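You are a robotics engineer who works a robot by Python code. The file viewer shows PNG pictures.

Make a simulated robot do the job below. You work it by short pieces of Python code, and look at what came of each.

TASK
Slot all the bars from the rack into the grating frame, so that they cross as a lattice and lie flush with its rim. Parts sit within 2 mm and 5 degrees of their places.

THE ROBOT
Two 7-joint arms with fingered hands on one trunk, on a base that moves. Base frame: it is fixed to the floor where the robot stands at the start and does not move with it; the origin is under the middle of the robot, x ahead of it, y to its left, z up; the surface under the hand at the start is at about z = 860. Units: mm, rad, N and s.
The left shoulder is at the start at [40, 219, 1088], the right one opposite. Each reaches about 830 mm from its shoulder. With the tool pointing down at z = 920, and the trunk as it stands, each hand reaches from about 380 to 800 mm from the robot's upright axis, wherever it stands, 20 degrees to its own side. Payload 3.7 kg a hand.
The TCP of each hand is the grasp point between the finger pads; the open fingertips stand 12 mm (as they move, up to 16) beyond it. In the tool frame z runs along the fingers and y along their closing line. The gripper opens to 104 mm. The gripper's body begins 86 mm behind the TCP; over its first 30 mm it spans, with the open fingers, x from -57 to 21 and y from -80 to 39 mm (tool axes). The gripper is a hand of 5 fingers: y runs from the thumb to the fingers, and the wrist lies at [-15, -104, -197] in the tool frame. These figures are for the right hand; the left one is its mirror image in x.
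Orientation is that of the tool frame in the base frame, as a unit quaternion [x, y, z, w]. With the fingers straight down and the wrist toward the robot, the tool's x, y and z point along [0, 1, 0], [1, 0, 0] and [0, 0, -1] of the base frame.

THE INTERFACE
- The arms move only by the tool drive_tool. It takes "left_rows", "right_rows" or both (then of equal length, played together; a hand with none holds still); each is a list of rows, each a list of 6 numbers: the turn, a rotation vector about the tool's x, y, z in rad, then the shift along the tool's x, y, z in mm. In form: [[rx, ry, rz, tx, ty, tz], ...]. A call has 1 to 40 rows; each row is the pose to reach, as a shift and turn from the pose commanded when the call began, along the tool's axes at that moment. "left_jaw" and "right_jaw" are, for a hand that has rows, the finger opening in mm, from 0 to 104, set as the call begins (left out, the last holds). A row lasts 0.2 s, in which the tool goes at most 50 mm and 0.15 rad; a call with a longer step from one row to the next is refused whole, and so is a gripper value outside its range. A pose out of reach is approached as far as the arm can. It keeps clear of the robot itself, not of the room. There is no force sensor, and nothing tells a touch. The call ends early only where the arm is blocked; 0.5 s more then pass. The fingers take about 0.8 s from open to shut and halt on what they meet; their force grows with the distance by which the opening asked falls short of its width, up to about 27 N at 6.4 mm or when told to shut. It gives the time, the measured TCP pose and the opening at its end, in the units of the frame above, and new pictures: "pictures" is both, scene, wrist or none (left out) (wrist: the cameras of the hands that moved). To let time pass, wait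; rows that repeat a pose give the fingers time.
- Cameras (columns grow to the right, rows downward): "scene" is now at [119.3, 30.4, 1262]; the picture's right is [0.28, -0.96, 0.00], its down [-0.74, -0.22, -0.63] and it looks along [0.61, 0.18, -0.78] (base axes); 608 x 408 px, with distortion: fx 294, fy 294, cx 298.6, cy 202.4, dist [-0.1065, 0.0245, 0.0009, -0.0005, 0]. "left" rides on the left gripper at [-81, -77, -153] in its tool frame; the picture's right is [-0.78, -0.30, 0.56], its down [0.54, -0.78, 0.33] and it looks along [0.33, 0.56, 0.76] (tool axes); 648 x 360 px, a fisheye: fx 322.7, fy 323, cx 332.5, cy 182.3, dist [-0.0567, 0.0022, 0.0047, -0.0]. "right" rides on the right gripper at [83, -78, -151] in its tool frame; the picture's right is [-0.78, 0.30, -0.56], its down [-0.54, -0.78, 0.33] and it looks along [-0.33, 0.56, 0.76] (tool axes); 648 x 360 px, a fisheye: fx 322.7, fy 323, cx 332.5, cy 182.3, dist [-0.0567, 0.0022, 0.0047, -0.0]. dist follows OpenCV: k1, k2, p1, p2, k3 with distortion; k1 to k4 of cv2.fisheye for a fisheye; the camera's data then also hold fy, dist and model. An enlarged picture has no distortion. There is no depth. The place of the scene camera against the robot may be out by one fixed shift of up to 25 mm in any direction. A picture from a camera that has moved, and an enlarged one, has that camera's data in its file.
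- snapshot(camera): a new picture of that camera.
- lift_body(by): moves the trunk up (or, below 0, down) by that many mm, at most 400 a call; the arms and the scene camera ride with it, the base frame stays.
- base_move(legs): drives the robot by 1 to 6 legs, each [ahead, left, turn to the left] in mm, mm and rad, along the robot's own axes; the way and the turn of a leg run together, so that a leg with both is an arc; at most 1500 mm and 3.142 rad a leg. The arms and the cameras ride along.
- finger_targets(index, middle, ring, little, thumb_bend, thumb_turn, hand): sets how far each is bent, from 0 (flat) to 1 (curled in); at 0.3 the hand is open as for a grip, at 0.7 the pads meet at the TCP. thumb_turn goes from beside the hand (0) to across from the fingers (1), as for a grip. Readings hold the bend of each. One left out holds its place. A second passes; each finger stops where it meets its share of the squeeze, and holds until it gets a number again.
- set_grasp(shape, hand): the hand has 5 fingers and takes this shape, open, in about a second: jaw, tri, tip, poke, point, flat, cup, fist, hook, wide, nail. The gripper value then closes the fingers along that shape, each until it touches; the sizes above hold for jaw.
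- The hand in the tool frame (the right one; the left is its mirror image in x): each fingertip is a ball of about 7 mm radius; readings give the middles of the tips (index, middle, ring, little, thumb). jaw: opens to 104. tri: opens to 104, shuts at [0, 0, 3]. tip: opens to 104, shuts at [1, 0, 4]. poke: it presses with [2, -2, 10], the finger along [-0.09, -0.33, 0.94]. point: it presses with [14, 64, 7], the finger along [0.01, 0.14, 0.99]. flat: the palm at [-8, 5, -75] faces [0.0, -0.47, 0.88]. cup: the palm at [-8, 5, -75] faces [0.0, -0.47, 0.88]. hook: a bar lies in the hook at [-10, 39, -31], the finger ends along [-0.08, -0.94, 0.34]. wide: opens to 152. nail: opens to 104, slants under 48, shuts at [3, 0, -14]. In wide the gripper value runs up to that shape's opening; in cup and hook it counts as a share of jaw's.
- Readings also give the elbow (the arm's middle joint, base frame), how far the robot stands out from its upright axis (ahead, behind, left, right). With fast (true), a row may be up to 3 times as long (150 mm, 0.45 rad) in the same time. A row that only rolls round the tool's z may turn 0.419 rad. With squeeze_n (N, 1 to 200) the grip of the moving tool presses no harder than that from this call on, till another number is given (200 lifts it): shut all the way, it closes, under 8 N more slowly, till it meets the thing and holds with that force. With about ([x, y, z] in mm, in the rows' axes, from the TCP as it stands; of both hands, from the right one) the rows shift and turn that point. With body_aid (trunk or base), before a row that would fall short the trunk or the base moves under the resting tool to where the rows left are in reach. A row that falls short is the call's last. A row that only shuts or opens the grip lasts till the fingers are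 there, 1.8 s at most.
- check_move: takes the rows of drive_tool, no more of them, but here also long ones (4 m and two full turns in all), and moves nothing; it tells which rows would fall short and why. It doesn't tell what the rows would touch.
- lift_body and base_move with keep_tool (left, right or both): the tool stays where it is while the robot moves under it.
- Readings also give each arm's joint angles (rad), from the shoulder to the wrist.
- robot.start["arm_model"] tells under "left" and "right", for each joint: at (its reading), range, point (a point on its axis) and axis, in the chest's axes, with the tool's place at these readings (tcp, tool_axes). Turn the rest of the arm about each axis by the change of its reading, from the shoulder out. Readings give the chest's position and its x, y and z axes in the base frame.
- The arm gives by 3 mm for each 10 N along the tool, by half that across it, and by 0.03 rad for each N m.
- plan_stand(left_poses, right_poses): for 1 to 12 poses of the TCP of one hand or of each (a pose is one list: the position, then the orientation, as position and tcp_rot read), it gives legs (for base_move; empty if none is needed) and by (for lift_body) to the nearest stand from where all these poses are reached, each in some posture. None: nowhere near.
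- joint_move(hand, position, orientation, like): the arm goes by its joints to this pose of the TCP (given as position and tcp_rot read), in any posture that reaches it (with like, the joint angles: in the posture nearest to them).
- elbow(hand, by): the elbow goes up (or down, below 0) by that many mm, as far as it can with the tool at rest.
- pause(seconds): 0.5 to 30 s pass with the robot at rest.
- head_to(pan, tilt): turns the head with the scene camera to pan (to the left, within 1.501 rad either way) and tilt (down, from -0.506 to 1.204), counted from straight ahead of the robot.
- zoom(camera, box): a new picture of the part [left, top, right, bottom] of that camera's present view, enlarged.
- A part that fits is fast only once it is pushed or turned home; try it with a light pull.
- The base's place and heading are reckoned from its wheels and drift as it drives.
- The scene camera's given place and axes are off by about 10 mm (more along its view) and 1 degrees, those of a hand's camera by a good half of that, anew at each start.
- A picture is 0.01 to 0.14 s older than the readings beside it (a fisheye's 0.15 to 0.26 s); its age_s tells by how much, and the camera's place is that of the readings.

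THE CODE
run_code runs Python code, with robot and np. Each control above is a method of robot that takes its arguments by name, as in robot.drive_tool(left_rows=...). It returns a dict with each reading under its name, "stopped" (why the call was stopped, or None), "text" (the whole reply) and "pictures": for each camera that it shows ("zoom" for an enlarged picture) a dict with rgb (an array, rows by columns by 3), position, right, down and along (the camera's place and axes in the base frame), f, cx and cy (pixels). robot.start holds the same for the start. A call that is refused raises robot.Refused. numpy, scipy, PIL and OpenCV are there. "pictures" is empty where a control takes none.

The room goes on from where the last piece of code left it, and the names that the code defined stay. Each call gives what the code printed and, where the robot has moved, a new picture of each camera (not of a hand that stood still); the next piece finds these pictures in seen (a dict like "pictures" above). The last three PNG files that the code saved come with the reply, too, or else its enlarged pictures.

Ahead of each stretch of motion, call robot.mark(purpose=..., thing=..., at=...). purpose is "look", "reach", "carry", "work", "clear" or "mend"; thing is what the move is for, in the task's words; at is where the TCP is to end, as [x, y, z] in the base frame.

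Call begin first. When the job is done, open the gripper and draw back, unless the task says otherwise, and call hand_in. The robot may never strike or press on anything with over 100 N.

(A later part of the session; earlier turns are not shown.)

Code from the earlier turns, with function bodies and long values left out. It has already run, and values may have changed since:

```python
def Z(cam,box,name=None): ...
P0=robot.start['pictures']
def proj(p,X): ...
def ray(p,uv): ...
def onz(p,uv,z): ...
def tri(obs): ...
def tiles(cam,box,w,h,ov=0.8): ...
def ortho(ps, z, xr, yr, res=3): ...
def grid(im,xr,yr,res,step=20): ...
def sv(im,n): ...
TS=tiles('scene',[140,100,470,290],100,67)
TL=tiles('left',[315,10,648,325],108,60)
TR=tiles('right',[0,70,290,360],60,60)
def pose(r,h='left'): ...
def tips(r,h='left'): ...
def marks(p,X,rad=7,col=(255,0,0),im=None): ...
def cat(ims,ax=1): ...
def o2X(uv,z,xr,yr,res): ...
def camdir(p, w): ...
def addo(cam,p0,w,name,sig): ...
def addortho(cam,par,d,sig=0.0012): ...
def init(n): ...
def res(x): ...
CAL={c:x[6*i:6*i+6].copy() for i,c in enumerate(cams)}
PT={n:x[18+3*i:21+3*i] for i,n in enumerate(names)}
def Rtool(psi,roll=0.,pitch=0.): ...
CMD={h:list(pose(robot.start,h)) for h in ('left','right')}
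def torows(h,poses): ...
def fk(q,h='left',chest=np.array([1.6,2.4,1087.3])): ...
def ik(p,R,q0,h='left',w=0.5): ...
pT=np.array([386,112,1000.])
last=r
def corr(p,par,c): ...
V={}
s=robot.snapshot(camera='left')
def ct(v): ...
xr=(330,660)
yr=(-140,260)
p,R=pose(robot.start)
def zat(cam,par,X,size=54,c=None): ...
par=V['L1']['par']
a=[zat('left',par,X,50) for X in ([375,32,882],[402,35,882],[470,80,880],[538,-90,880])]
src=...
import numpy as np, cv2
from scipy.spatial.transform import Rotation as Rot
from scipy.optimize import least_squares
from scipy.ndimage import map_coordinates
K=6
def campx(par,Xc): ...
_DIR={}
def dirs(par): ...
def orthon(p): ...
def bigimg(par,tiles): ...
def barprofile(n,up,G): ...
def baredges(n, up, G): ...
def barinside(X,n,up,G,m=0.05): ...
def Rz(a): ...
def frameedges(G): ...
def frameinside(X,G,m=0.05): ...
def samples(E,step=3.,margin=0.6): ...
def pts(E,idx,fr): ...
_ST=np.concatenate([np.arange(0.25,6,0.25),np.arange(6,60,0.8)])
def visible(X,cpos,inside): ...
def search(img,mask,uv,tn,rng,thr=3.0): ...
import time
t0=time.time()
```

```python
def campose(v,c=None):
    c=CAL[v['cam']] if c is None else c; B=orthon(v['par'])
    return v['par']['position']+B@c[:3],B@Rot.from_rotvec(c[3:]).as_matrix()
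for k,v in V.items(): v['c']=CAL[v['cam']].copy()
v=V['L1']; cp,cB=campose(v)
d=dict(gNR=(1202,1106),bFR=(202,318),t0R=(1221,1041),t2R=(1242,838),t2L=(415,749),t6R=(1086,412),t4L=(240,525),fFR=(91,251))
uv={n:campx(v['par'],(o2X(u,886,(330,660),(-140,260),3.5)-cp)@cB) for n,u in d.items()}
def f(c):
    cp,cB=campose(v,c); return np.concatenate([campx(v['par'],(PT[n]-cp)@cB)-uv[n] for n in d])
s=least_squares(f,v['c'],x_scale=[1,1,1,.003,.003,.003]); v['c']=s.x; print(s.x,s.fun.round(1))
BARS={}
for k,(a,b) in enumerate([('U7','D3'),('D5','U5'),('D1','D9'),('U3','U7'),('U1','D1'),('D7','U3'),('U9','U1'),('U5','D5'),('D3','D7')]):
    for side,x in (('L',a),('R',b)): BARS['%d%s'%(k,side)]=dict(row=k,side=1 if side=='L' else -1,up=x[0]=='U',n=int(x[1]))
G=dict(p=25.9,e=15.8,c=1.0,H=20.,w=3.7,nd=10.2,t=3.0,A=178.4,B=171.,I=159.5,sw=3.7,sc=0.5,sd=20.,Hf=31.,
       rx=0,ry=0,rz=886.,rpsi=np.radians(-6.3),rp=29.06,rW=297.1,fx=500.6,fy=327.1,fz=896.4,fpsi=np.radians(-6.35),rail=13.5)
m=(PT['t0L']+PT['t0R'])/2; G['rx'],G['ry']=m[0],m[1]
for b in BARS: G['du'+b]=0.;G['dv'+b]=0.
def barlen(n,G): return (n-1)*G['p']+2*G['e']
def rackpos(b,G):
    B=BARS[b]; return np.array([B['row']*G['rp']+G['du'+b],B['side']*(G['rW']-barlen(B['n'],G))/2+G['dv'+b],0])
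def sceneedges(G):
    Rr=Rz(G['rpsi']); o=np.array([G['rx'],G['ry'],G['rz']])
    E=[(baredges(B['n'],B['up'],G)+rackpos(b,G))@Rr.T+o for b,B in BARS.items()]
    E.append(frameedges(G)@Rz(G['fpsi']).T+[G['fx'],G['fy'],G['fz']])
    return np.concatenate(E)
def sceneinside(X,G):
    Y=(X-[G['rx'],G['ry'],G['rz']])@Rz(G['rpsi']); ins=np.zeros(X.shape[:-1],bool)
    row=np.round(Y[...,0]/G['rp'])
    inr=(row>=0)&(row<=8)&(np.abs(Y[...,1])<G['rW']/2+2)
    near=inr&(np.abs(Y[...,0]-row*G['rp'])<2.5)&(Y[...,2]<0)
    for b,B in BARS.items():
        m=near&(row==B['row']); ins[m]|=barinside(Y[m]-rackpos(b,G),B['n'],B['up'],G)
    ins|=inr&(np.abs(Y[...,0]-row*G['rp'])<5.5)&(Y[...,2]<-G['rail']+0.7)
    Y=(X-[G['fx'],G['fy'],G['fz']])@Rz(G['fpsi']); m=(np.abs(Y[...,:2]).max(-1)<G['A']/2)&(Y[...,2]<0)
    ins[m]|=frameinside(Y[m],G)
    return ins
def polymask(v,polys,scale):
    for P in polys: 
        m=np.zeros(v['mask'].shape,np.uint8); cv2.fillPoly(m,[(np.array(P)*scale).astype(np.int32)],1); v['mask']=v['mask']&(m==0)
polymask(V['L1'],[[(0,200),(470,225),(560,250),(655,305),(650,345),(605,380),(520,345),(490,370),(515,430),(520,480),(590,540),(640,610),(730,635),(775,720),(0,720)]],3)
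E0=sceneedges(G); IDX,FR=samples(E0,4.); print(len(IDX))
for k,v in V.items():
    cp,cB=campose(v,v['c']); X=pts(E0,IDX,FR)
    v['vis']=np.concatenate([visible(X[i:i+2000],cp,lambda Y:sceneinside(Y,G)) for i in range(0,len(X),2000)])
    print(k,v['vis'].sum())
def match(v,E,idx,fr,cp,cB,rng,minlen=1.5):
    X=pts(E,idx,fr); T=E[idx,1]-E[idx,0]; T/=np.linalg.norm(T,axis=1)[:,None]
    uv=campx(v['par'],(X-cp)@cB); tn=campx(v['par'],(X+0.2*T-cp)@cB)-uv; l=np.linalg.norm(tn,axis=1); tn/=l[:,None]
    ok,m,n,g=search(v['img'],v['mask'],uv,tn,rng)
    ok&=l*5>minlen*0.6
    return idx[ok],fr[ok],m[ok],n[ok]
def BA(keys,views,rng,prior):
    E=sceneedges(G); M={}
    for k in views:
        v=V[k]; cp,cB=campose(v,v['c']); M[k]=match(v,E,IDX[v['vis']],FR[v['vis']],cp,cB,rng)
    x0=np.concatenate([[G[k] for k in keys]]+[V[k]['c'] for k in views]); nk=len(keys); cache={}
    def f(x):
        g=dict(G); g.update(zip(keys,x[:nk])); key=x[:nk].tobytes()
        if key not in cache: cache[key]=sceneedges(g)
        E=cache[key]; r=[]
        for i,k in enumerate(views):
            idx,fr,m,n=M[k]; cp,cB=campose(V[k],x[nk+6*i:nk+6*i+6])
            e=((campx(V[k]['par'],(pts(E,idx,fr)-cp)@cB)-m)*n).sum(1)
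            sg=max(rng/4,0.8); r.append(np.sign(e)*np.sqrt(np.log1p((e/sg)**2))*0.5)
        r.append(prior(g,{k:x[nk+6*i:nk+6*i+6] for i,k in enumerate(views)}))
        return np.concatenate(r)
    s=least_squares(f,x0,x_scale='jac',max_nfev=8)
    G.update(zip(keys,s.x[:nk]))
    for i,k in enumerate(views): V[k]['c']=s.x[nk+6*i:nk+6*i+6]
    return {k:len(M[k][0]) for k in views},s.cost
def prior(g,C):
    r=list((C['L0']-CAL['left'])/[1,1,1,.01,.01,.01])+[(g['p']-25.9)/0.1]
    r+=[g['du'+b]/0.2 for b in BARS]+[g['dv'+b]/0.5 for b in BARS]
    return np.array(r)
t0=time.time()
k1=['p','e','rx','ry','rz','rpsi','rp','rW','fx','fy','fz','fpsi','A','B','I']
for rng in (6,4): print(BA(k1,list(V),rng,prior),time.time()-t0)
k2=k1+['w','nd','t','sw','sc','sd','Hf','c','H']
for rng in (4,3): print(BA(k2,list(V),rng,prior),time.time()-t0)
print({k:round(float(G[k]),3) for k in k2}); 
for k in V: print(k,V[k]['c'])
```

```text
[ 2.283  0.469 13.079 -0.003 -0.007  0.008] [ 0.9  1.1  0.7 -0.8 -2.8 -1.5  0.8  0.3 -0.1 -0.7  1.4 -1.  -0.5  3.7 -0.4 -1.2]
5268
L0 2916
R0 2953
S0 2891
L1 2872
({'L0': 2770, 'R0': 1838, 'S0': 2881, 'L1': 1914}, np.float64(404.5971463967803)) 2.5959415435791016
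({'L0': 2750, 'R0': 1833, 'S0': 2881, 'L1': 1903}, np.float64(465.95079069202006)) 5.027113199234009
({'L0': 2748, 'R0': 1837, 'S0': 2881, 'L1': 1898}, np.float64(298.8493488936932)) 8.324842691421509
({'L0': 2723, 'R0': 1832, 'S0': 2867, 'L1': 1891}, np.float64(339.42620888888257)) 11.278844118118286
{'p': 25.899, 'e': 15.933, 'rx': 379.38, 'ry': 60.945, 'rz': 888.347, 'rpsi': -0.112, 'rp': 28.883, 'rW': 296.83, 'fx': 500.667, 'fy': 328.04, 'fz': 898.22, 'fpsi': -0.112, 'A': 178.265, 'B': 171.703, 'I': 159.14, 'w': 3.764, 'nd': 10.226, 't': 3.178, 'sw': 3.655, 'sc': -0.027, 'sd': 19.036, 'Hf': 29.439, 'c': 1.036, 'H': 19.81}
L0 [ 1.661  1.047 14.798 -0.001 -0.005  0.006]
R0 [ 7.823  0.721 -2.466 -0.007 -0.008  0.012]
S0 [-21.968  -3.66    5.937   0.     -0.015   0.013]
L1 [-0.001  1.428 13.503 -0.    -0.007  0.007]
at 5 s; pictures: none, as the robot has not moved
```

```python
k3=k2+['du'+b for b in BARS]+['dv'+b for b in BARS]
for rng in (3,2.5): print(BA(k3,list(V),rng,prior))
print({k:round(float(G[k]),2) for k in k3})
for k in V: print(k,V[k]['c'])
def overlay(v,X,cp,cB,box,sc=2,col=(255,0,0),extra=[]):
    x0,y0,x1,y1=[int(b) for b in box]; x0=max(x0,0);y0=max(y0,0)
    im=cv2.resize(v['img'][y0:y1,x0:x1],None,fx=sc,fy=sc,interpolation=cv2.INTER_CUBIC)
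    for XX,cc in [(X,col)]+extra:
        uv=(campx(v['par'],(XX-cp)@cB)-[x0,y0]+0.5)*sc-0.5
        for u in uv:
            if 0<=u[0]<im.shape[1] and 0<=u[1]<im.shape[0]: cv2.circle(im,(int(u[0]*16),int(u[1]*16)),14,cc,-1,cv2.LINE_AA,4)
    return im
E=sceneedges(G); X=pts(E,IDX,FR)
v=V['L0']; cp,cB=campose(v,v['c']); sv(overlay(v,X[v['vis']],cp,cB,[1930,790,2900,1830],1.4),'z1.png')
v=V['L1']; cp,cB=campose(v,v['c']); sv(overlay(v,X[v['vis']],cp,cB,[2300,800,3200,1500],1.6),'z2.png')
```

```text
({'L0': 2725, 'R0': 1833, 'S0': 2870, 'L1': 1891}, np.float64(336.1957293624508))
({'L0': 2704, 'R0': 1823, 'S0': 2841, 'L1': 1877}, np.float64(308.1345531205256))
{'p': 25.9, 'e': 15.93, 'rx': 379.4, 'ry': 60.86, 'rz': 888.36, 'rpsi': -0.11, 'rp': 28.88, 'rW': 296.84, 'fx': 500.67, 'fy': 327.97, 'fz': 898.22, 'fpsi': -0.11, 'A': 178.26, 'B': 171.69, 'I': 159.13, 'w': 3.76, 'nd': 10.21, 't': 3.18, 'sw': 3.66, 'sc': -0.03, 'sd': 19.04, 'Hf': 29.44, 'c': 1.04, 'H': 19.8, 'du0L': -0.02, 'du0R': 0.01, 'du1L': 0.01, 'du1R': -0.03, 'du2L': 0.01, 'du2R': -0.01, 'du3L': -0.01, 'du3R': -0.03, 'du4L': 0.03, 'du4R': 0.04, 'du5L': 0.01, 'du5R': -0.0, 'du6L': -0.01, 'du6R': 0.01, 'du7L': -0.01, 'du7R': 0.02, 'du8L': -0.02, 'du8R': -0.01, 'dv0L': 0.02, 'dv0R': 0.04, 'dv1L': 0.03, 'dv1R': 0.01, 'dv2L': 0.03, 'dv2R': 0.01, 'dv3L': 0.02, 'dv3R': -0.01, 'dv4L': 0.02, 'dv4R': -0.01, 'dv5L': -0.02, 'dv5R': -0.01, 'dv6L': -0.01, 'dv6R': -0.03, 'dv7L': -0.05, 'dv7R': 0.0, 'dv8L': -0.03, 'dv8R': -0.02}
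L0 [ 1.661  1.047 14.798 -0.001 -0.005  0.006]
R0 [ 7.901  0.545 -2.403 -0.007 -0.008  0.012]
S0 [-21.966  -3.698   5.907   0.     -0.015   0.013]
L1 [-0.001  1.398 13.48  -0.    -0.007  0.007]
at 5 s; pictures: z1.png, z2.png
```

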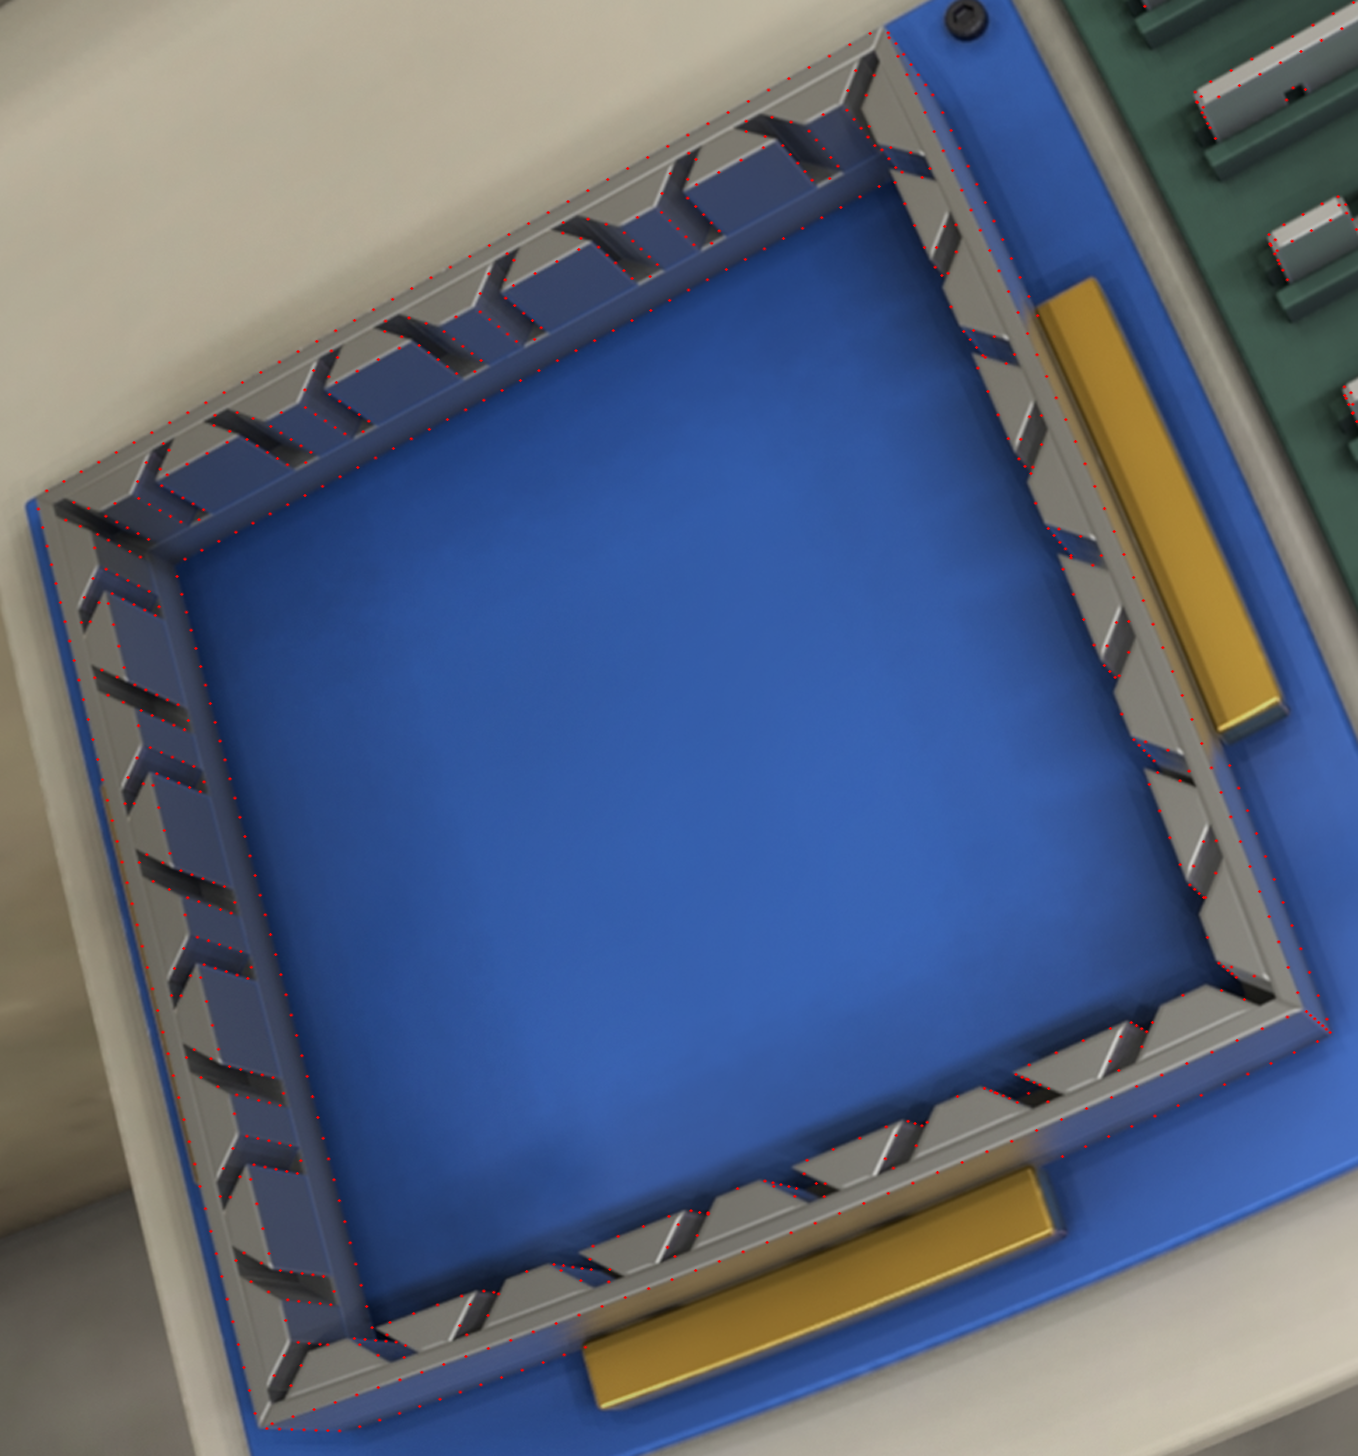

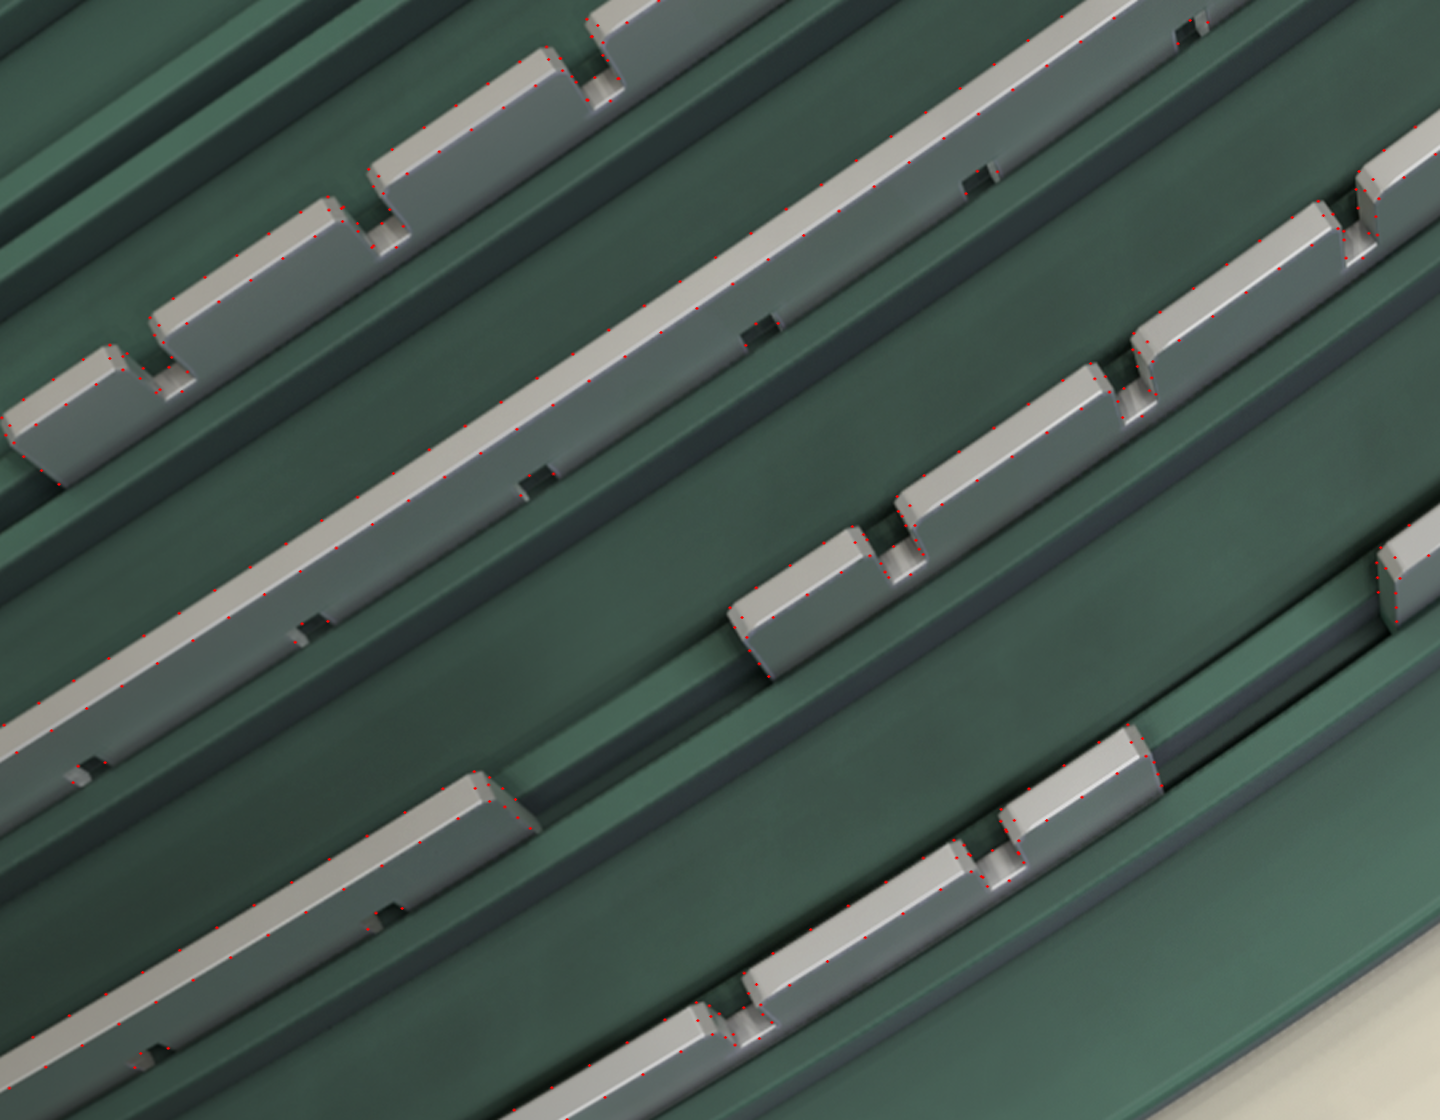

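```python
def prior(g,C):
    r=list((C['L0']+C['L1'])[:3]/2-CAL['left'][:3])+list((C['L0']-C['L1'])/[.5,.5,.5,.002,.002,.002])+[(g['p']-26)/0.005]
    return np.array(r)
for b in BARS: G['du'+b]=0.;G['dv'+b]=0.
for rng in (3,2.5): print(BA(k2,list(V),rng,prior))
print({k:round(float(G[k]),4) for k in k2})
for k in V: print(k,V[k]['c'])
CAL['left']=V['L1']['c'].copy(); CAL['scene']=V['S0']['c'].copy(); CAL['right']=V['R0']['c'].copy()
def barworld(b): return Rz(G['rpsi'])@rackpos(b,G)+[G['rx'],G['ry'],G['rz']]
print(barworld('0L'))
from scipy.spatial.transform import Slerp
def smooth(s): return s*s*(3-2*s)
def lin(h,p,R,n,prof=smooth):
    p0,R0=CMD[h]; rv=Rot.from_matrix(R0.T@R).as_rotvec()
    return [(p0+(np.array(p,float)-p0)*prof((i+1)/n),R0@Rot.from_rotvec(rv*prof((i+1)/n)).as_matrix()) for i in range(n)]
LOG=[]
def drive(left=None,right=None,jaw=None,quiet=False,**kw):
    global last
    a={}
    if left is not None: a['left_rows']=torows('left',left)
    if right is not None: a['right_rows']=torows('right',right)
    if jaw is not None: a['left_jaw']=float(jaw)
    r=robot.drive_tool(**a,**kw); last=r
    if left is not None: CMD['left']=[left[-1][0].copy(),left[-1][1].copy()]
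    if right is not None: CMD['right']=[right[-1][0].copy(),right[-1][1].copy()]
    p,R=pose(r); LOG.append((CMD['left'][0].copy(),CMD['left'][1].copy(),r))
    if r['stopped']: print('STOPPED',r['stopped'])
    if not quiet: print('t',r['t'],'cmd',CMD['left'][0],'read-cmd',p-CMD['left'][0],'rot',Rot.from_matrix(R@CMD['left'][1].T).as_rotvec(),'gap',r['left_finger_gap'],'tips',[r['left_fingertips'][i] for i in (0,1,4)],'chest',r['chest position'])
    return r
PSI=G['rpsi']
tg=barworld('0L'); tg[2]+=22
Lp=lin('left',tg,Rtool(PSI),10); Rp=lin('right',[500,-330,1130],Rtool(0),10)
print(robot.check_move(left_rows=torows('left',Lp),right_rows=torows('right',Rp))['text'])
robot.mark(purpose='reach',thing='first top-notched bar in the rack',at=list(map(float,barworld('0L'))))
r=drive(Lp,Rp,jaw=13); print(r['text'])
```

```text
({'L0': 2723, 'R0': 1834, 'S0': 2868, 'L1': 1889}, np.float64(342.62507847692905))
({'L0': 2703, 'R0': 1821, 'S0': 2841, 'L1': 1878}, np.float64(314.31197578818495))
{'p': 26.0008, 'e': 15.9965, 'rx': 379.9163, 'ry': 60.336, 'rz': 886.1689, 'rpsi': -0.1085, 'rp': 28.9974, 'rW': 297.9975, 'fx': 500.7853, 'fy': 328.901, 'fz': 896.0903, 'fpsi': -0.1087, 'A': 178.9771, 'B': 172.3877, 'I': 159.7671, 'w': 3.782, 'nd': 10.263, 't': 3.1916, 'sw': 3.6732, 'sc': -0.029, 'sd': 19.1166, 'Hf': 29.554, 'c': 1.0456, 'H': 19.8823}
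L0 [ 2.15   1.267 15.093 -0.003 -0.006  0.004]
R0 [ 8.095  0.249 -1.205 -0.005 -0.009  0.01 ]
S0 [-20.633  -2.535   5.927   0.     -0.018   0.011]
L1 [ 1.246  1.057 14.347 -0.002 -0.009  0.005]
[385.875 115.012 886.169]
every row is in reach
left fingertips at the last pose, as now bent (base frame): [[443.0, 101.0, 905.0], [445.0, 118.0, 904.0], [382.0, 141.0, 963.0], [381.0, 152.0, 970.0], [326.0, 122.0, 906.0]]
right fingertips at the last pose, as now bent (base frame): [[557.0, -326.0, 1128.0], [558.0, -343.0, 1127.0], [558.0, -360.0, 1131.0], [556.0, -375.0, 1150.0], [440.0, -332.0, 1129.0]]
t 8.3 cmd [385.875 115.012 908.169] read-cmd [-1.475 -1.412  0.931] rot [0.001 0.001 0.001] gap 13.8 tips [[-9.1, 13.8, 3.9], [8.8, 13.6, 3.7], [-0.2, -13.8, 2.5]] chest [1.8, -0.2, 1087.5]
t: 8.3
left_position: [384.4, 113.6, 909.1]
left_tcp_rot: [0.744, 0.668, 0.0, -0.001]
left_finger_gap: 13.8
left_shape: tri
left_bend: [0.65, 0.65, 0.95, 0.96, 0.65, 1.0]
left_fingertips: [[-9.1, 13.8, 3.9], [8.8, 13.6, 3.7], [25.2, -7.1, -54.5], [36.6, -9.1, -60.8], [-0.2, -13.8, 2.5]]
left_joint angles: [1.723, 0.81, -1.649, 2.419, 1.014, -1.478, 1.545]
left_elbow: [273.7, 433.1, 1121.8]
right_position: [499.0, -332.3, 1129.6]
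right_tcp_rot: [0.707, 0.707, -0.001, -0.001]
right_finger_gap: 103.7
right_shape: jaw
right_bend: [0.3, 0.3, 0.3, 0.3, 0.3, 0.97]
right_fingertips: [[5.6, 57.8, 2.2], [-10.9, 59.0, 3.9], [-28.2, 59.2, -0.5], [-43.2, 56.9, -19.0], [-0.5, -58.7, 2.5]]
right_joint angles: [1.742, 1.0, -0.974, 1.635, -1.812, 1.77, -2.606]
right_elbow: [220.2, -476.6, 1132.8]
left joints allow a turn about the tool's z of: [4.363, -1.571]
right joints allow a turn about the tool's z of: [1.92, -0.349]
trunk travel left (down, up): [-325.0, 146.0]
robot x, y, heading: [-1.7, 1.6, -0.003]
stands out: [576.0, 387.0, 499.0, 553.0]
chest position: [1.8, -0.2, 1087.5]
chest axes: [[1.0, 0.0, -0.0015], [0.0, 1.0, 0.0007], [0.0015, -0.0007, 1.0]]
head pan, tilt: [0.288, 0.887]
at 8 s; pictures: scene, right, left
```

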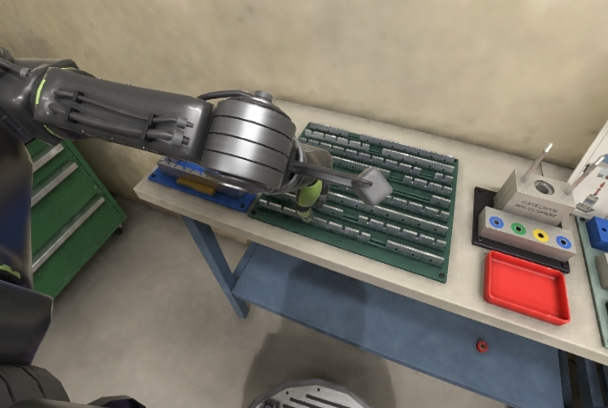

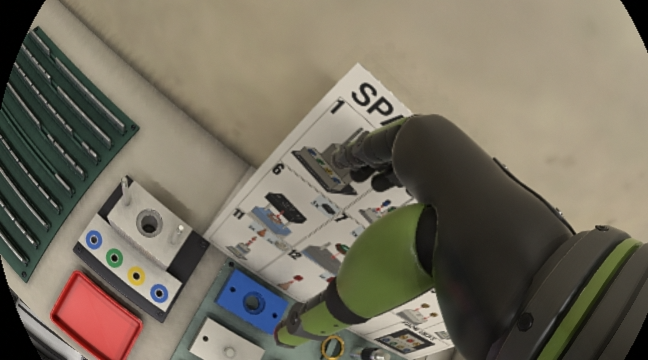

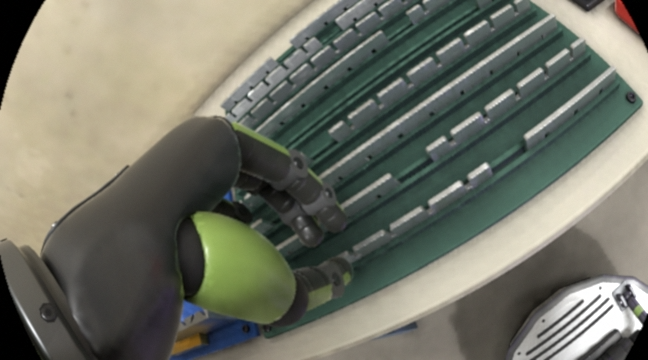

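```python
def grab(cam,box,size=None):
    par=robot.snapshot(camera=cam)['pictures'][cam]
    if cam=='scene': T=tiles(cam,box,96,64,0.9)
    else: T=tiles(cam,box,size or 96,size or 96,0.85)
    v=dict(cam=cam,par=par,r=last,cmd=(CMD['left'][0].copy(),CMD['left'][1].copy())); v['img'],v['mask']=bigimg(par,T); v['c']=CAL[cam].copy()
    return v
t0=time.time()
v=V['L2']=grab('left',[230,0,630,350]); print(time.time()-t0)
HAND=[(0,190),(190,112),(232,112),(300,148),(330,182),(349,215),(347,233),(322,248),(303,249),(275,222),(270,248),(296,266),(330,256),(345,250),(357,262),(355,286),(335,300),(305,322),(285,336),(230,325),(190,310),(190,360),(0,360)]
polymask(v,[HAND],6)
def locate(v,rngs=(20,10,5,3),inside=None,E=None,idx=None,fr=None):
    E=sceneedges(G) if E is None else E; idx=IDX if idx is None else idx; fr=FR if fr is None else fr
    inside=inside or (lambda Y:sceneinside(Y,G))
    cp,cB=campose(v,v['c']); X=pts(E,idx,fr); uv=campx(v['par'],(X-cp)@cB); H,W=v['mask'].shape
    ok=(uv[:,0]>0)&(uv[:,0]<W-1)&(uv[:,1]>0)&(uv[:,1]<H-1)&(((X-cp)@cB)[:,2]>0); ok[ok]=v['mask'][uv[ok,1].astype(int),uv[ok,0].astype(int)]
    ok[ok]=visible(X[ok],cp,inside); idx=idx[ok]; fr=fr[ok]
    for rng in rngs:
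      for it in range(2):
        cp,cB=campose(v,v['c']); i2,f2,m,n=match(v,E,idx,fr,cp,cB,rng); X=pts(E,i2,f2)
        def f(c):
            cp,cB=campose(v,c); return ((campx(v['par'],(X-cp)@cB)-m)*n).sum(1)
        s=least_squares(f,v['c'],loss='cauchy',f_scale=max(rng/4,0.8),x_scale=[1,1,1,.004,.004,.004]); v['c']=s.x
    v['X']=X; return len(idx),len(X),float(np.median(np.abs(s.fun)))
print(locate(v),v['c'],time.time()-t0)
cp,cB=campose(v,v['c'])
sv(overlay(v,v['X'],cp,cB,[1500,950,2600,1950],1.3),'z1.png')
vs=V['S2']=grab('scene',[255,140,450,280]); polymask(vs,[[(250,140),(335,140),(335,165),(395,165),(395,210),(335,205),(315,225),(295,225),(250,195)]],6)
print(locate(vs,(12,6,3)),vs['c']); cp,cB=campose(vs,vs['c'])
sv(overlay(vs,vs['X'],cp,cB,[1600,950,2200,1450],2.2),'z2.png')
for k in ('L1','L2'):
    v=V[k]; cp,cB=campose(v,v['c']); p,R=(pT,Rtool(np.radians(-6.33))) if k=='L1' else v['cmd']
    print(k,'cam in cmd tool',R.T@(cp-p),'given',R.T@(v['par']['position']-p)); print(R.T@cB)
```

```text
25.18196988105774
(1320, 1233, 0.34294275365477056) [ 3.229 -0.364 16.325 -0.003 -0.01   0.005] 25.871858835220337
(1125, 1112, 0.22275010978081564) [-20.803  -2.841   5.865  -0.001  -0.017   0.011]
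L1 cam in cmd tool [ -76.51   -69.46  -139.033] given [ -80.9    -76.245 -151.   ]
[[-0.771  0.537  0.342]
 [-0.294 -0.777  0.557]
 [ 0.564  0.329  0.757]]
L2 cam in cmd tool [ -78.063  -69.199 -139.011] given [ -80.792  -77.579 -153.131]
[[-0.77   0.538  0.342]
 [-0.296 -0.777  0.556]
 [ 0.565  0.327  0.758]]
at 8 s; pictures: z1.png, z2.png
```

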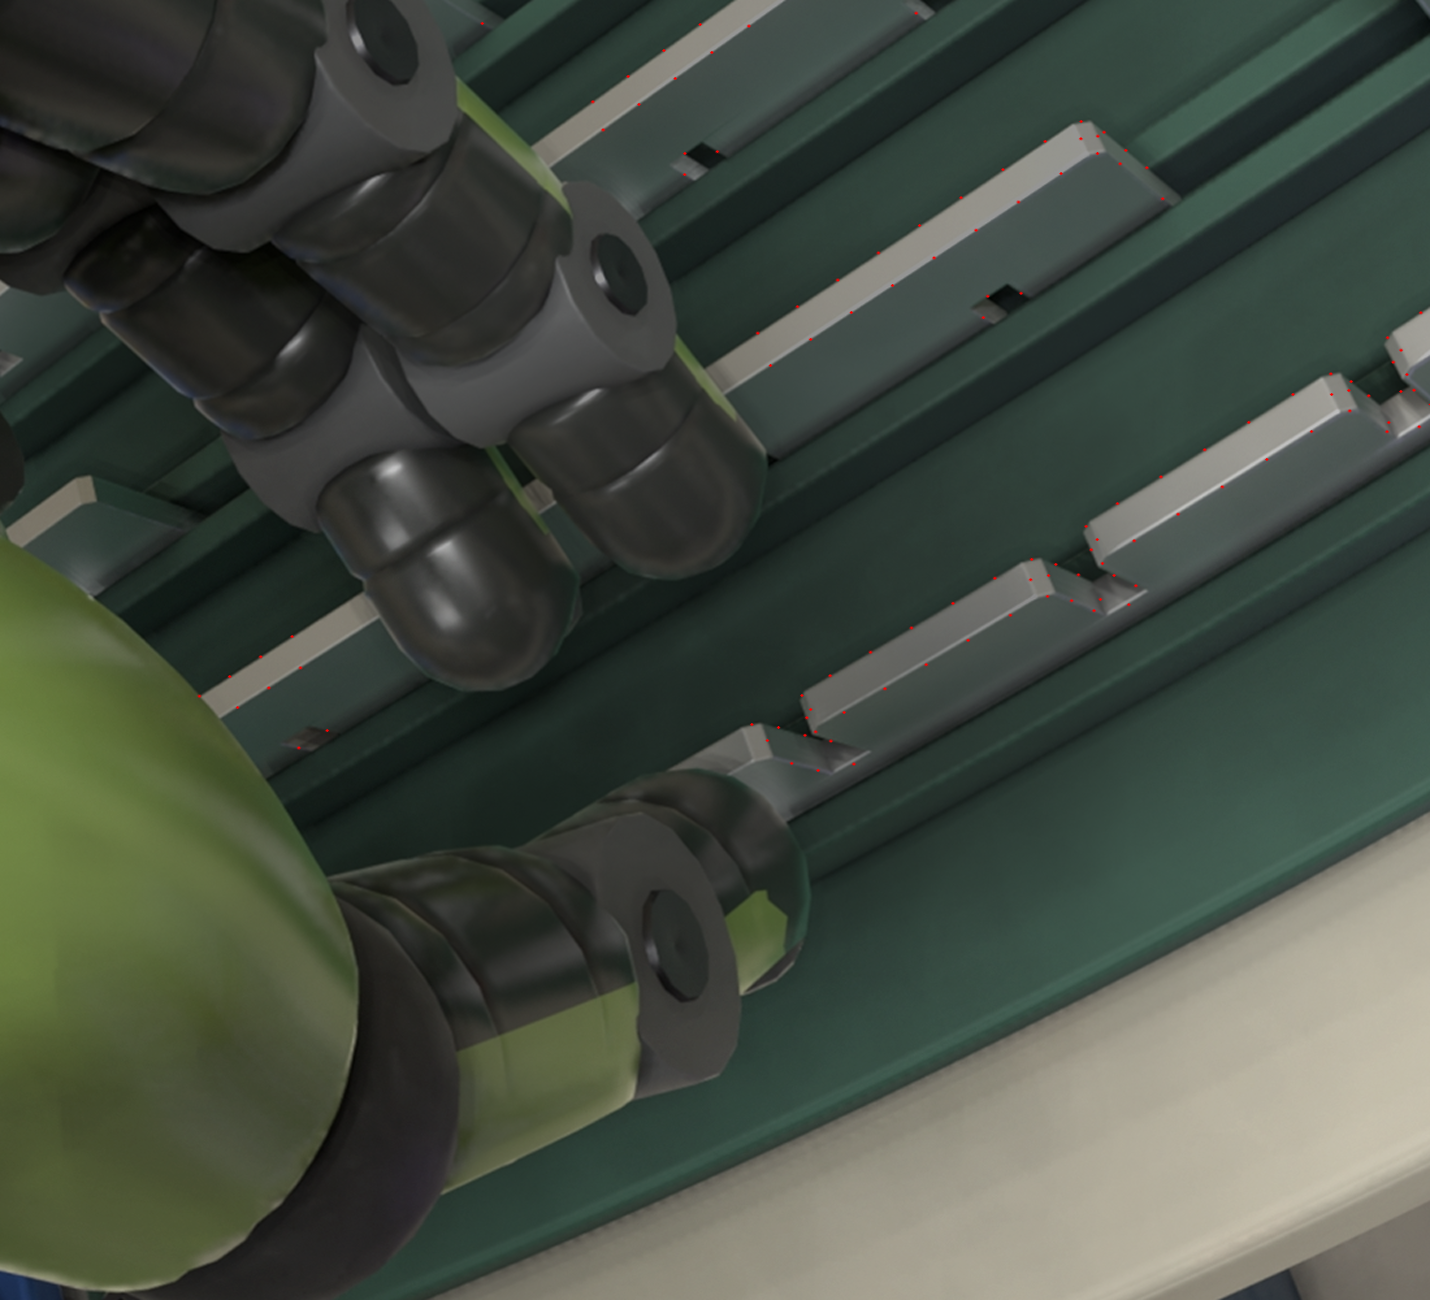

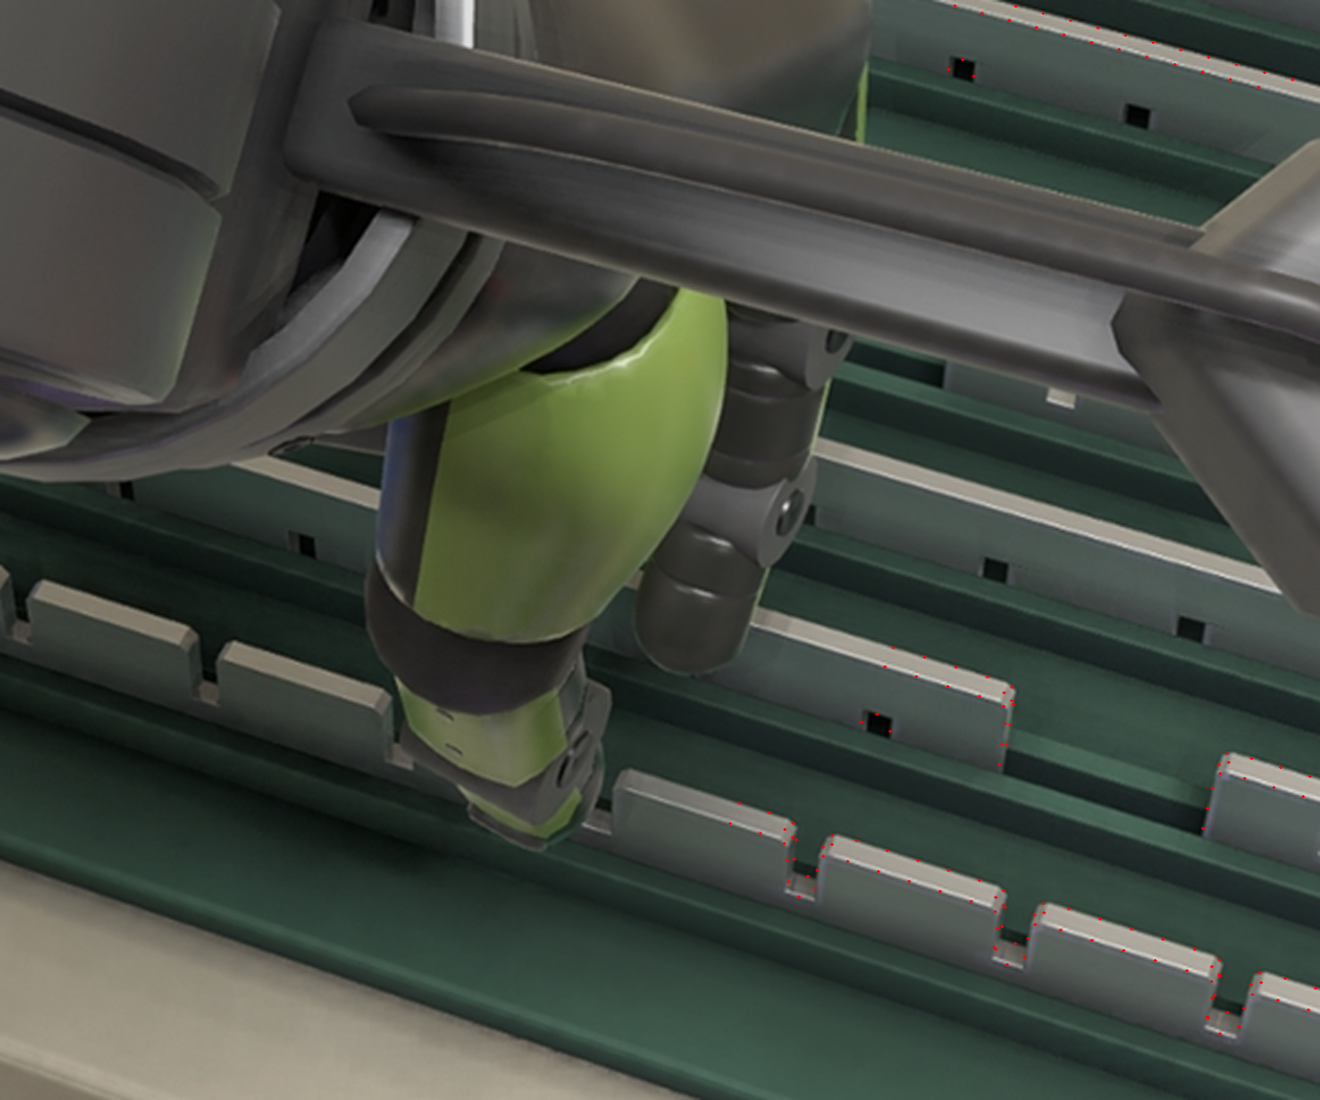

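```python
def pix2dir(par,uv):
    D=dirs(par); uv=np.atleast_2d(uv).astype(float)
    d=np.stack([map_coordinates(D[...,i],[uv[:,1],uv[:,0]],order=1) for i in range(3)],1).astype(float); return d/np.linalg.norm(d,axis=1)[:,None]
def fitball(v,uv0,rpx,a0,a1):
    uv0=np.array(uv0,float); a=np.radians(np.linspace(a0,a1,30)); c=uv0; r=rpx
    for rng in (8,4,3):
        e=np.stack([np.cos(a),np.sin(a)],1); ok,m,n,g=search(v['img'],np.ones_like(v['mask']),c+r*e,np.stack([-e[:,1],e[:,0]],1),rng,thr=1.2)
        s=least_squares(lambda x:np.linalg.norm(m[ok]-x[:2],axis=1)-x[2],[*c,r],loss='cauchy'); c=s.x[:2]; r=s.x[2]
    d=pix2dir(v['par'],m[ok]); d0=pix2dir(v['par'],c)[0]
    s=least_squares(lambda x:1900*(np.arccos(d@(np.array([x[0],x[1],1])/np.linalg.norm([x[0],x[1],1])))-x[2]),[d0[0]/d0[2],d0[1]/d0[2],r/1900],loss='cauchy')
    w=np.array([s.x[0],s.x[1],1]); return w/np.linalg.norm(w),s.x[2],c,r,np.median(np.abs(s.fun))
v=V['L2']; cp,cB=campose(v,v['c']); sp,sB=campose(vs,vs['c'])
bi=fitball(v,np.array([1500,950])+np.array([665,478])/1.3,78,-20,150)
bm=fitball(v,np.array([1500,950])+np.array([478,590])/1.3,78,-20,150)
bt=fitball(v,np.array([1500,950])+np.array([700,880])/1.3,85,-100,30)
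si=fitball(vs,np.array([1600,950])+np.array([690,622])/2.2,24,0,180)
for b in (bi,bm,bt,si): print(b,7/np.sin(b[1]))
def tri2(rays):
    A=np.zeros((3,3));b=np.zeros(3)
    for p,d in rays: M=np.eye(3)-np.outer(d,d);A+=M;b+=M@p
    X=np.linalg.solve(A,b); return X,[float(np.linalg.norm(np.cross(X-p,d))) for p,d in rays]
Xi,e=tri2([(cp,cB@bi[0]),(sp,sB@si[0])]); p,R=v['cmd']
print('index',R.T@(Xi-p),e,np.linalg.norm(Xi-cp),np.linalg.norm(Xi-cp)*np.sin(bi[1]))
zi=(R.T@(Xi-p))[2]
for b,dz in ((bm,-0.2),(bt,-1.4)):
    d=R.T@cB@b[0]; o=R.T@(cp-p); print(o+d*(zi+dz-o[2])/d[2], (zi+dz-o[2])/d[2]*np.sin(b[1]))
```

```text
(array([0.01 , 0.117, 0.993]), np.float64(0.03836200503493266), array([2013.593, 1320.817]), np.float64(74.38680223307105), np.float64(0.48012968509842313)) 182.51697756115223
(array([-0.065,  0.16 ,  0.985]), np.float64(0.03962947118282358), array([1869.15 , 1404.431]), np.float64(76.78462815235365), np.float64(0.7391677496814332)) 176.68246309965494
(array([0.013, 0.28 , 0.96 ]), np.float64(0.05239704276550754), array([2023.173, 1640.441]), np.float64(100.08940270163133), np.float64(0.45986457298821326)) 133.6564752839423
(array([0.069, 0.01 , 0.998]), np.float64(0.013926549757567984), array([1913.137, 1232.445]), np.float64(24.663601931085534), np.float64(0.24141289875702224)) 502.6533061357987
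index [-4.809 15.669  9.15 ] [0.3459562178928274, 0.3459562178930503] 185.7960385099866 7.12576050156293
[13.738 16.672  8.95 ] 7.691977306176547
[  5.126 -13.751   7.75 ] 9.300238408436943
at 8 s; pictures: none, as the robot has not moved
```

```python
def crop(v,box,sc,circ=[],gam=0.6):
    x0,y0,x1,y1=box; im=cv2.resize(v['img'][y0:y1,x0:x1],None,fx=sc,fy=sc,interpolation=cv2.INTER_CUBIC)
    im=(255*(im/255.)**gam).astype(np.uint8)
    for c,r in circ:
        u=(np.array(c)-[x0,y0]+.5)*sc-.5
        for a in np.radians(np.arange(0,360,10)): cv2.circle(im,(int((u[0]+r*sc*np.cos(a))*16),int((u[1]+r*sc*np.sin(a))*16)),16,(255,0,0),-1,cv2.LINE_AA,4)
    return im
sv(crop(V['L2'],[1700,1050,2200,1800],1.8,[(b[2],b[3]) for b in (bi,bm,bt)]),'z1.png')
sv(crop(vs,[1780,1080,2020,1360],5,[(si[2],si[3])]),'z2.png')
for a,b in [((620,272),(790,515)),((677,945),(572,762))]:
    X,e=tri2([(cp,cB@pix2dir(v['par'],np.array([1500,950])+np.array(a)/1.3)[0]),(sp,sB@pix2dir(vs['par'],np.array([1600,950])+np.array(b)/2.2)[0])]); print(R.T@(X-p),e)
```

```text
[-13.973  23.626  -5.506] [0.18232678514279854, 0.18232678514274733]
[ -5.429 -24.23  -12.735] [0.030535718378087745, 0.030535718378015757]
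at 8 s; pictures: z1.png, z2.png
```

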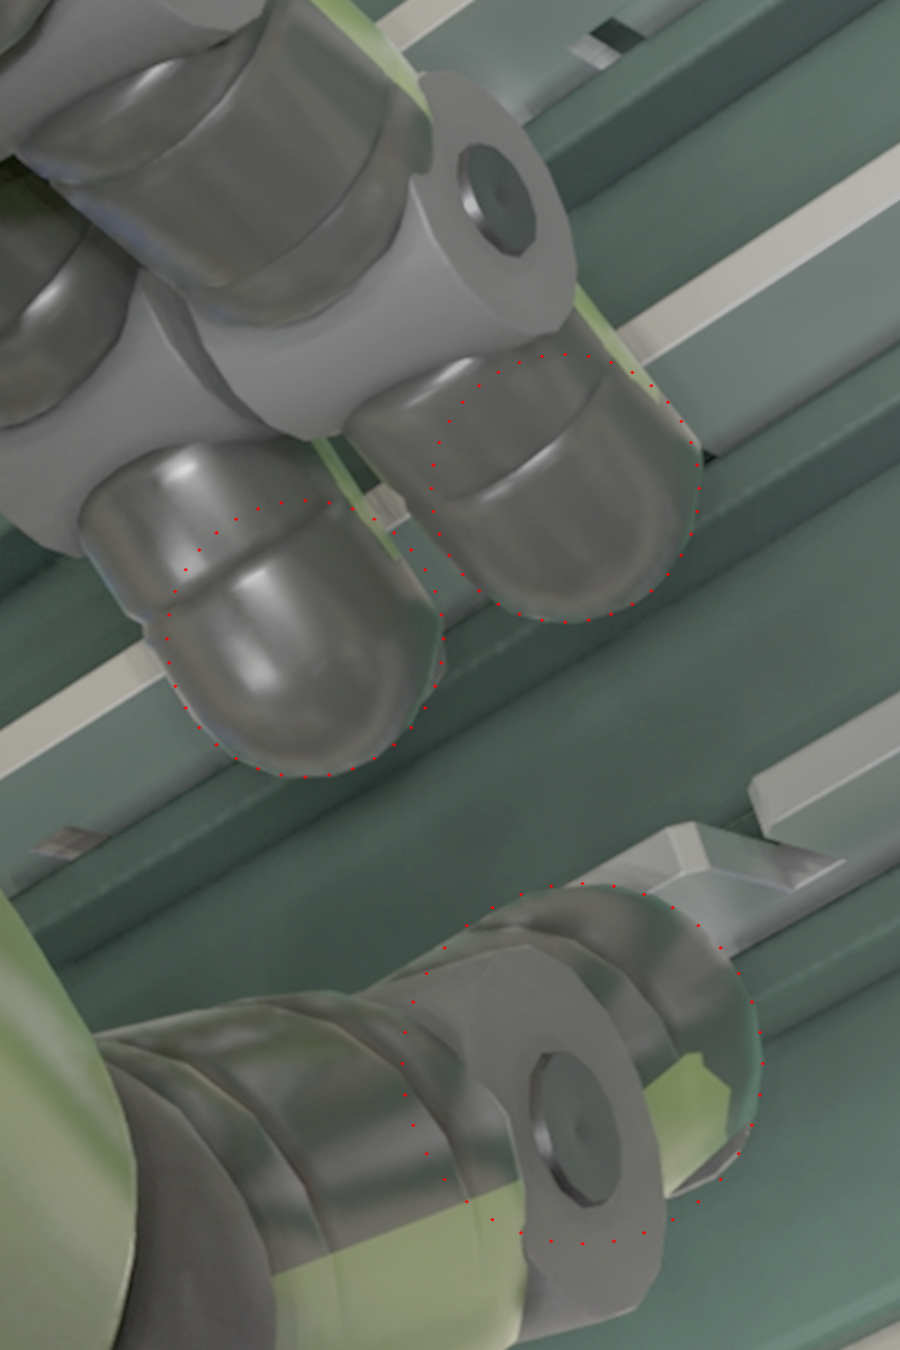

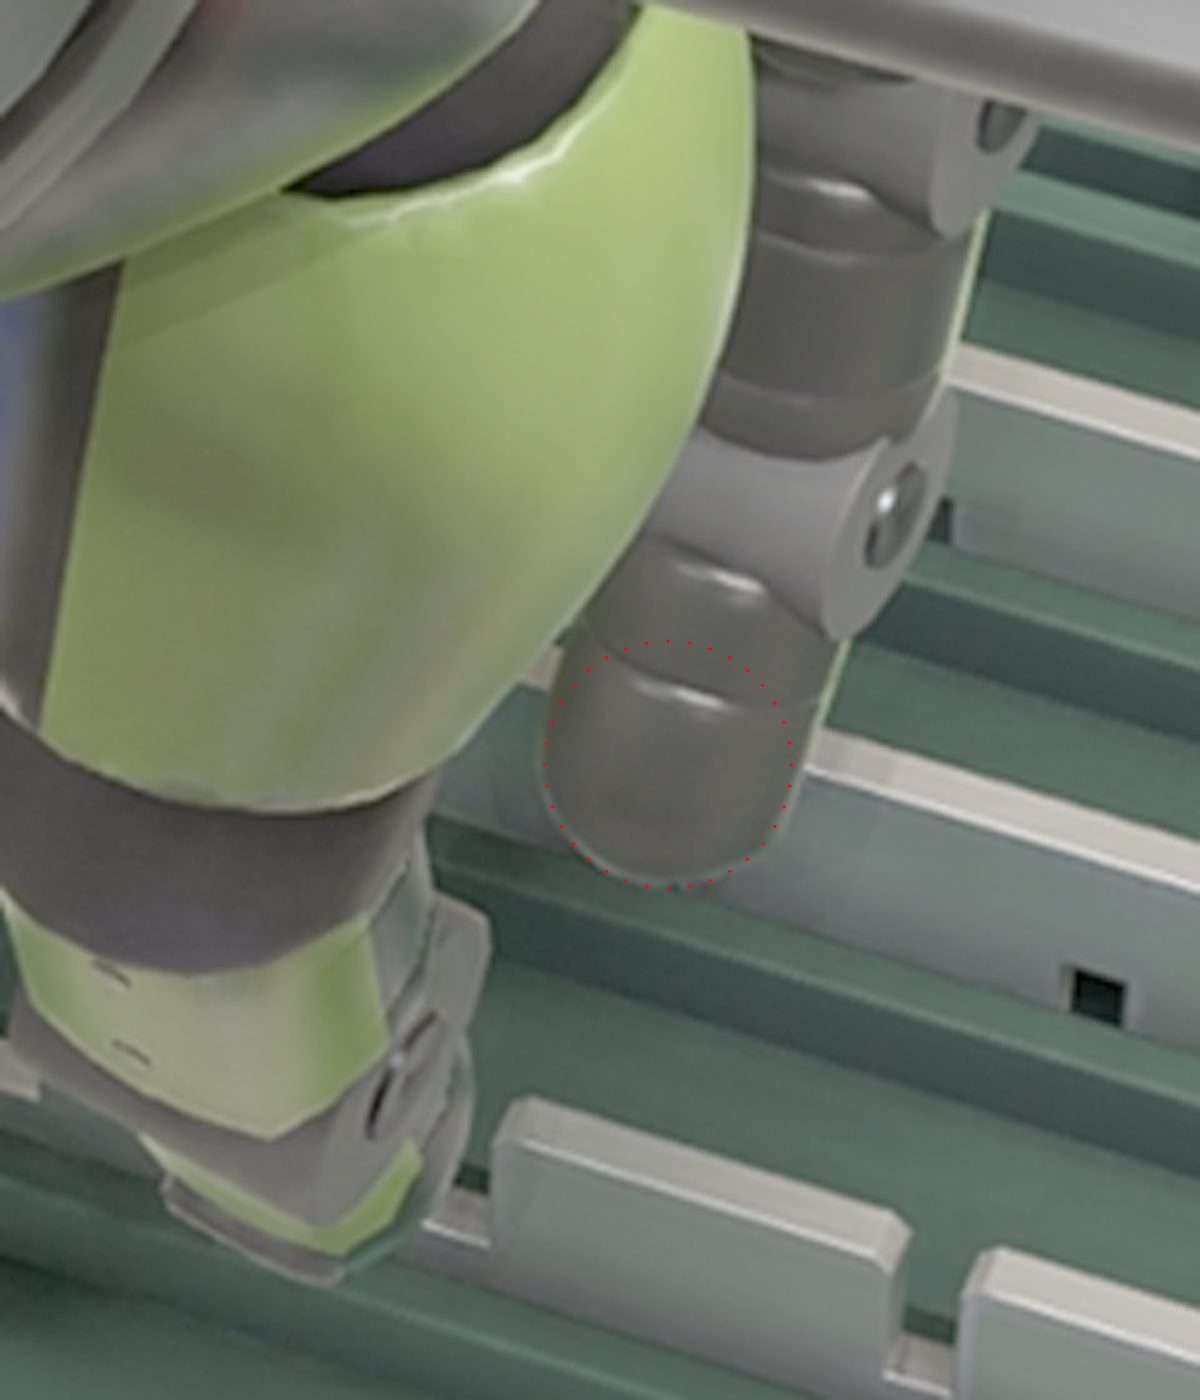

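```python
v=V['L2']; cp,cB=campose(v,v['c']); p,R=v['cmd']
HE=dict(t=R.T@(cp-p)-np.array([4.4,1.8,5.0]),B=R.T@cB)
def tcp_true(v):
    cp,cB=campose(v,v['c']); R=cB@HE['B'].T; return cp-R@HE['t'],R
def report(v):
    p,R=tcp_true(v); pc,Rc=v['cmd']; v['off']=p-pc; v['roff']=Rot.from_matrix(R@Rc.T).as_rotvec()
    print('true',p,'true-cmd',v['off'],'rot',v['roff'].round(4),'read-cmd',pose(v['r'])[0]-pc)
report(v)
TILT=-0.05
tg=barworld('0L')+[0,0,-1.3]; Rg=Rtool(PSI,TILT)
tg=tg-Rg@np.array([0,0,3.])+[0,0,-3]
r=drive(lin('left',tg-v['off'],Rg,4))
v=V['L3']=grab('left',[290,60,630,330],110); polymask(v,[HAND],6); print(locate(v)); report(v); print(tg)
cp,cB=campose(v,v['c'])
sv(crop(v,[1600,1100,2400,1900],1.6),'z1.png')
```

```text
true [388.141 119.191 903.169] true-cmd [ 2.266  4.179 -5.   ] rot [ 0.  0. -0.] read-cmd [-1.475 -1.412  0.931]
t 9.7 cmd [383.46  110.849 889.865] read-cmd [-0.56  -1.049  0.435] rot [ 0.001  0.003 -0.   ] gap 13.8 tips [[-9.1, 13.8, 3.9], [8.8, 13.6, 3.7], [-0.2, -13.8, 2.5]] chest [1.9, -0.6, 1092.1]
(659, 618, 0.26933705741576774)
true [385.406 115.052 885.452] true-cmd [ 1.946  4.203 -4.413] rot [-0.002  0.004  0.001] read-cmd [-0.56  -1.049  0.435]
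[385.726 115.028 884.865]
at 10 s; pictures: scene, left, z1.png
```

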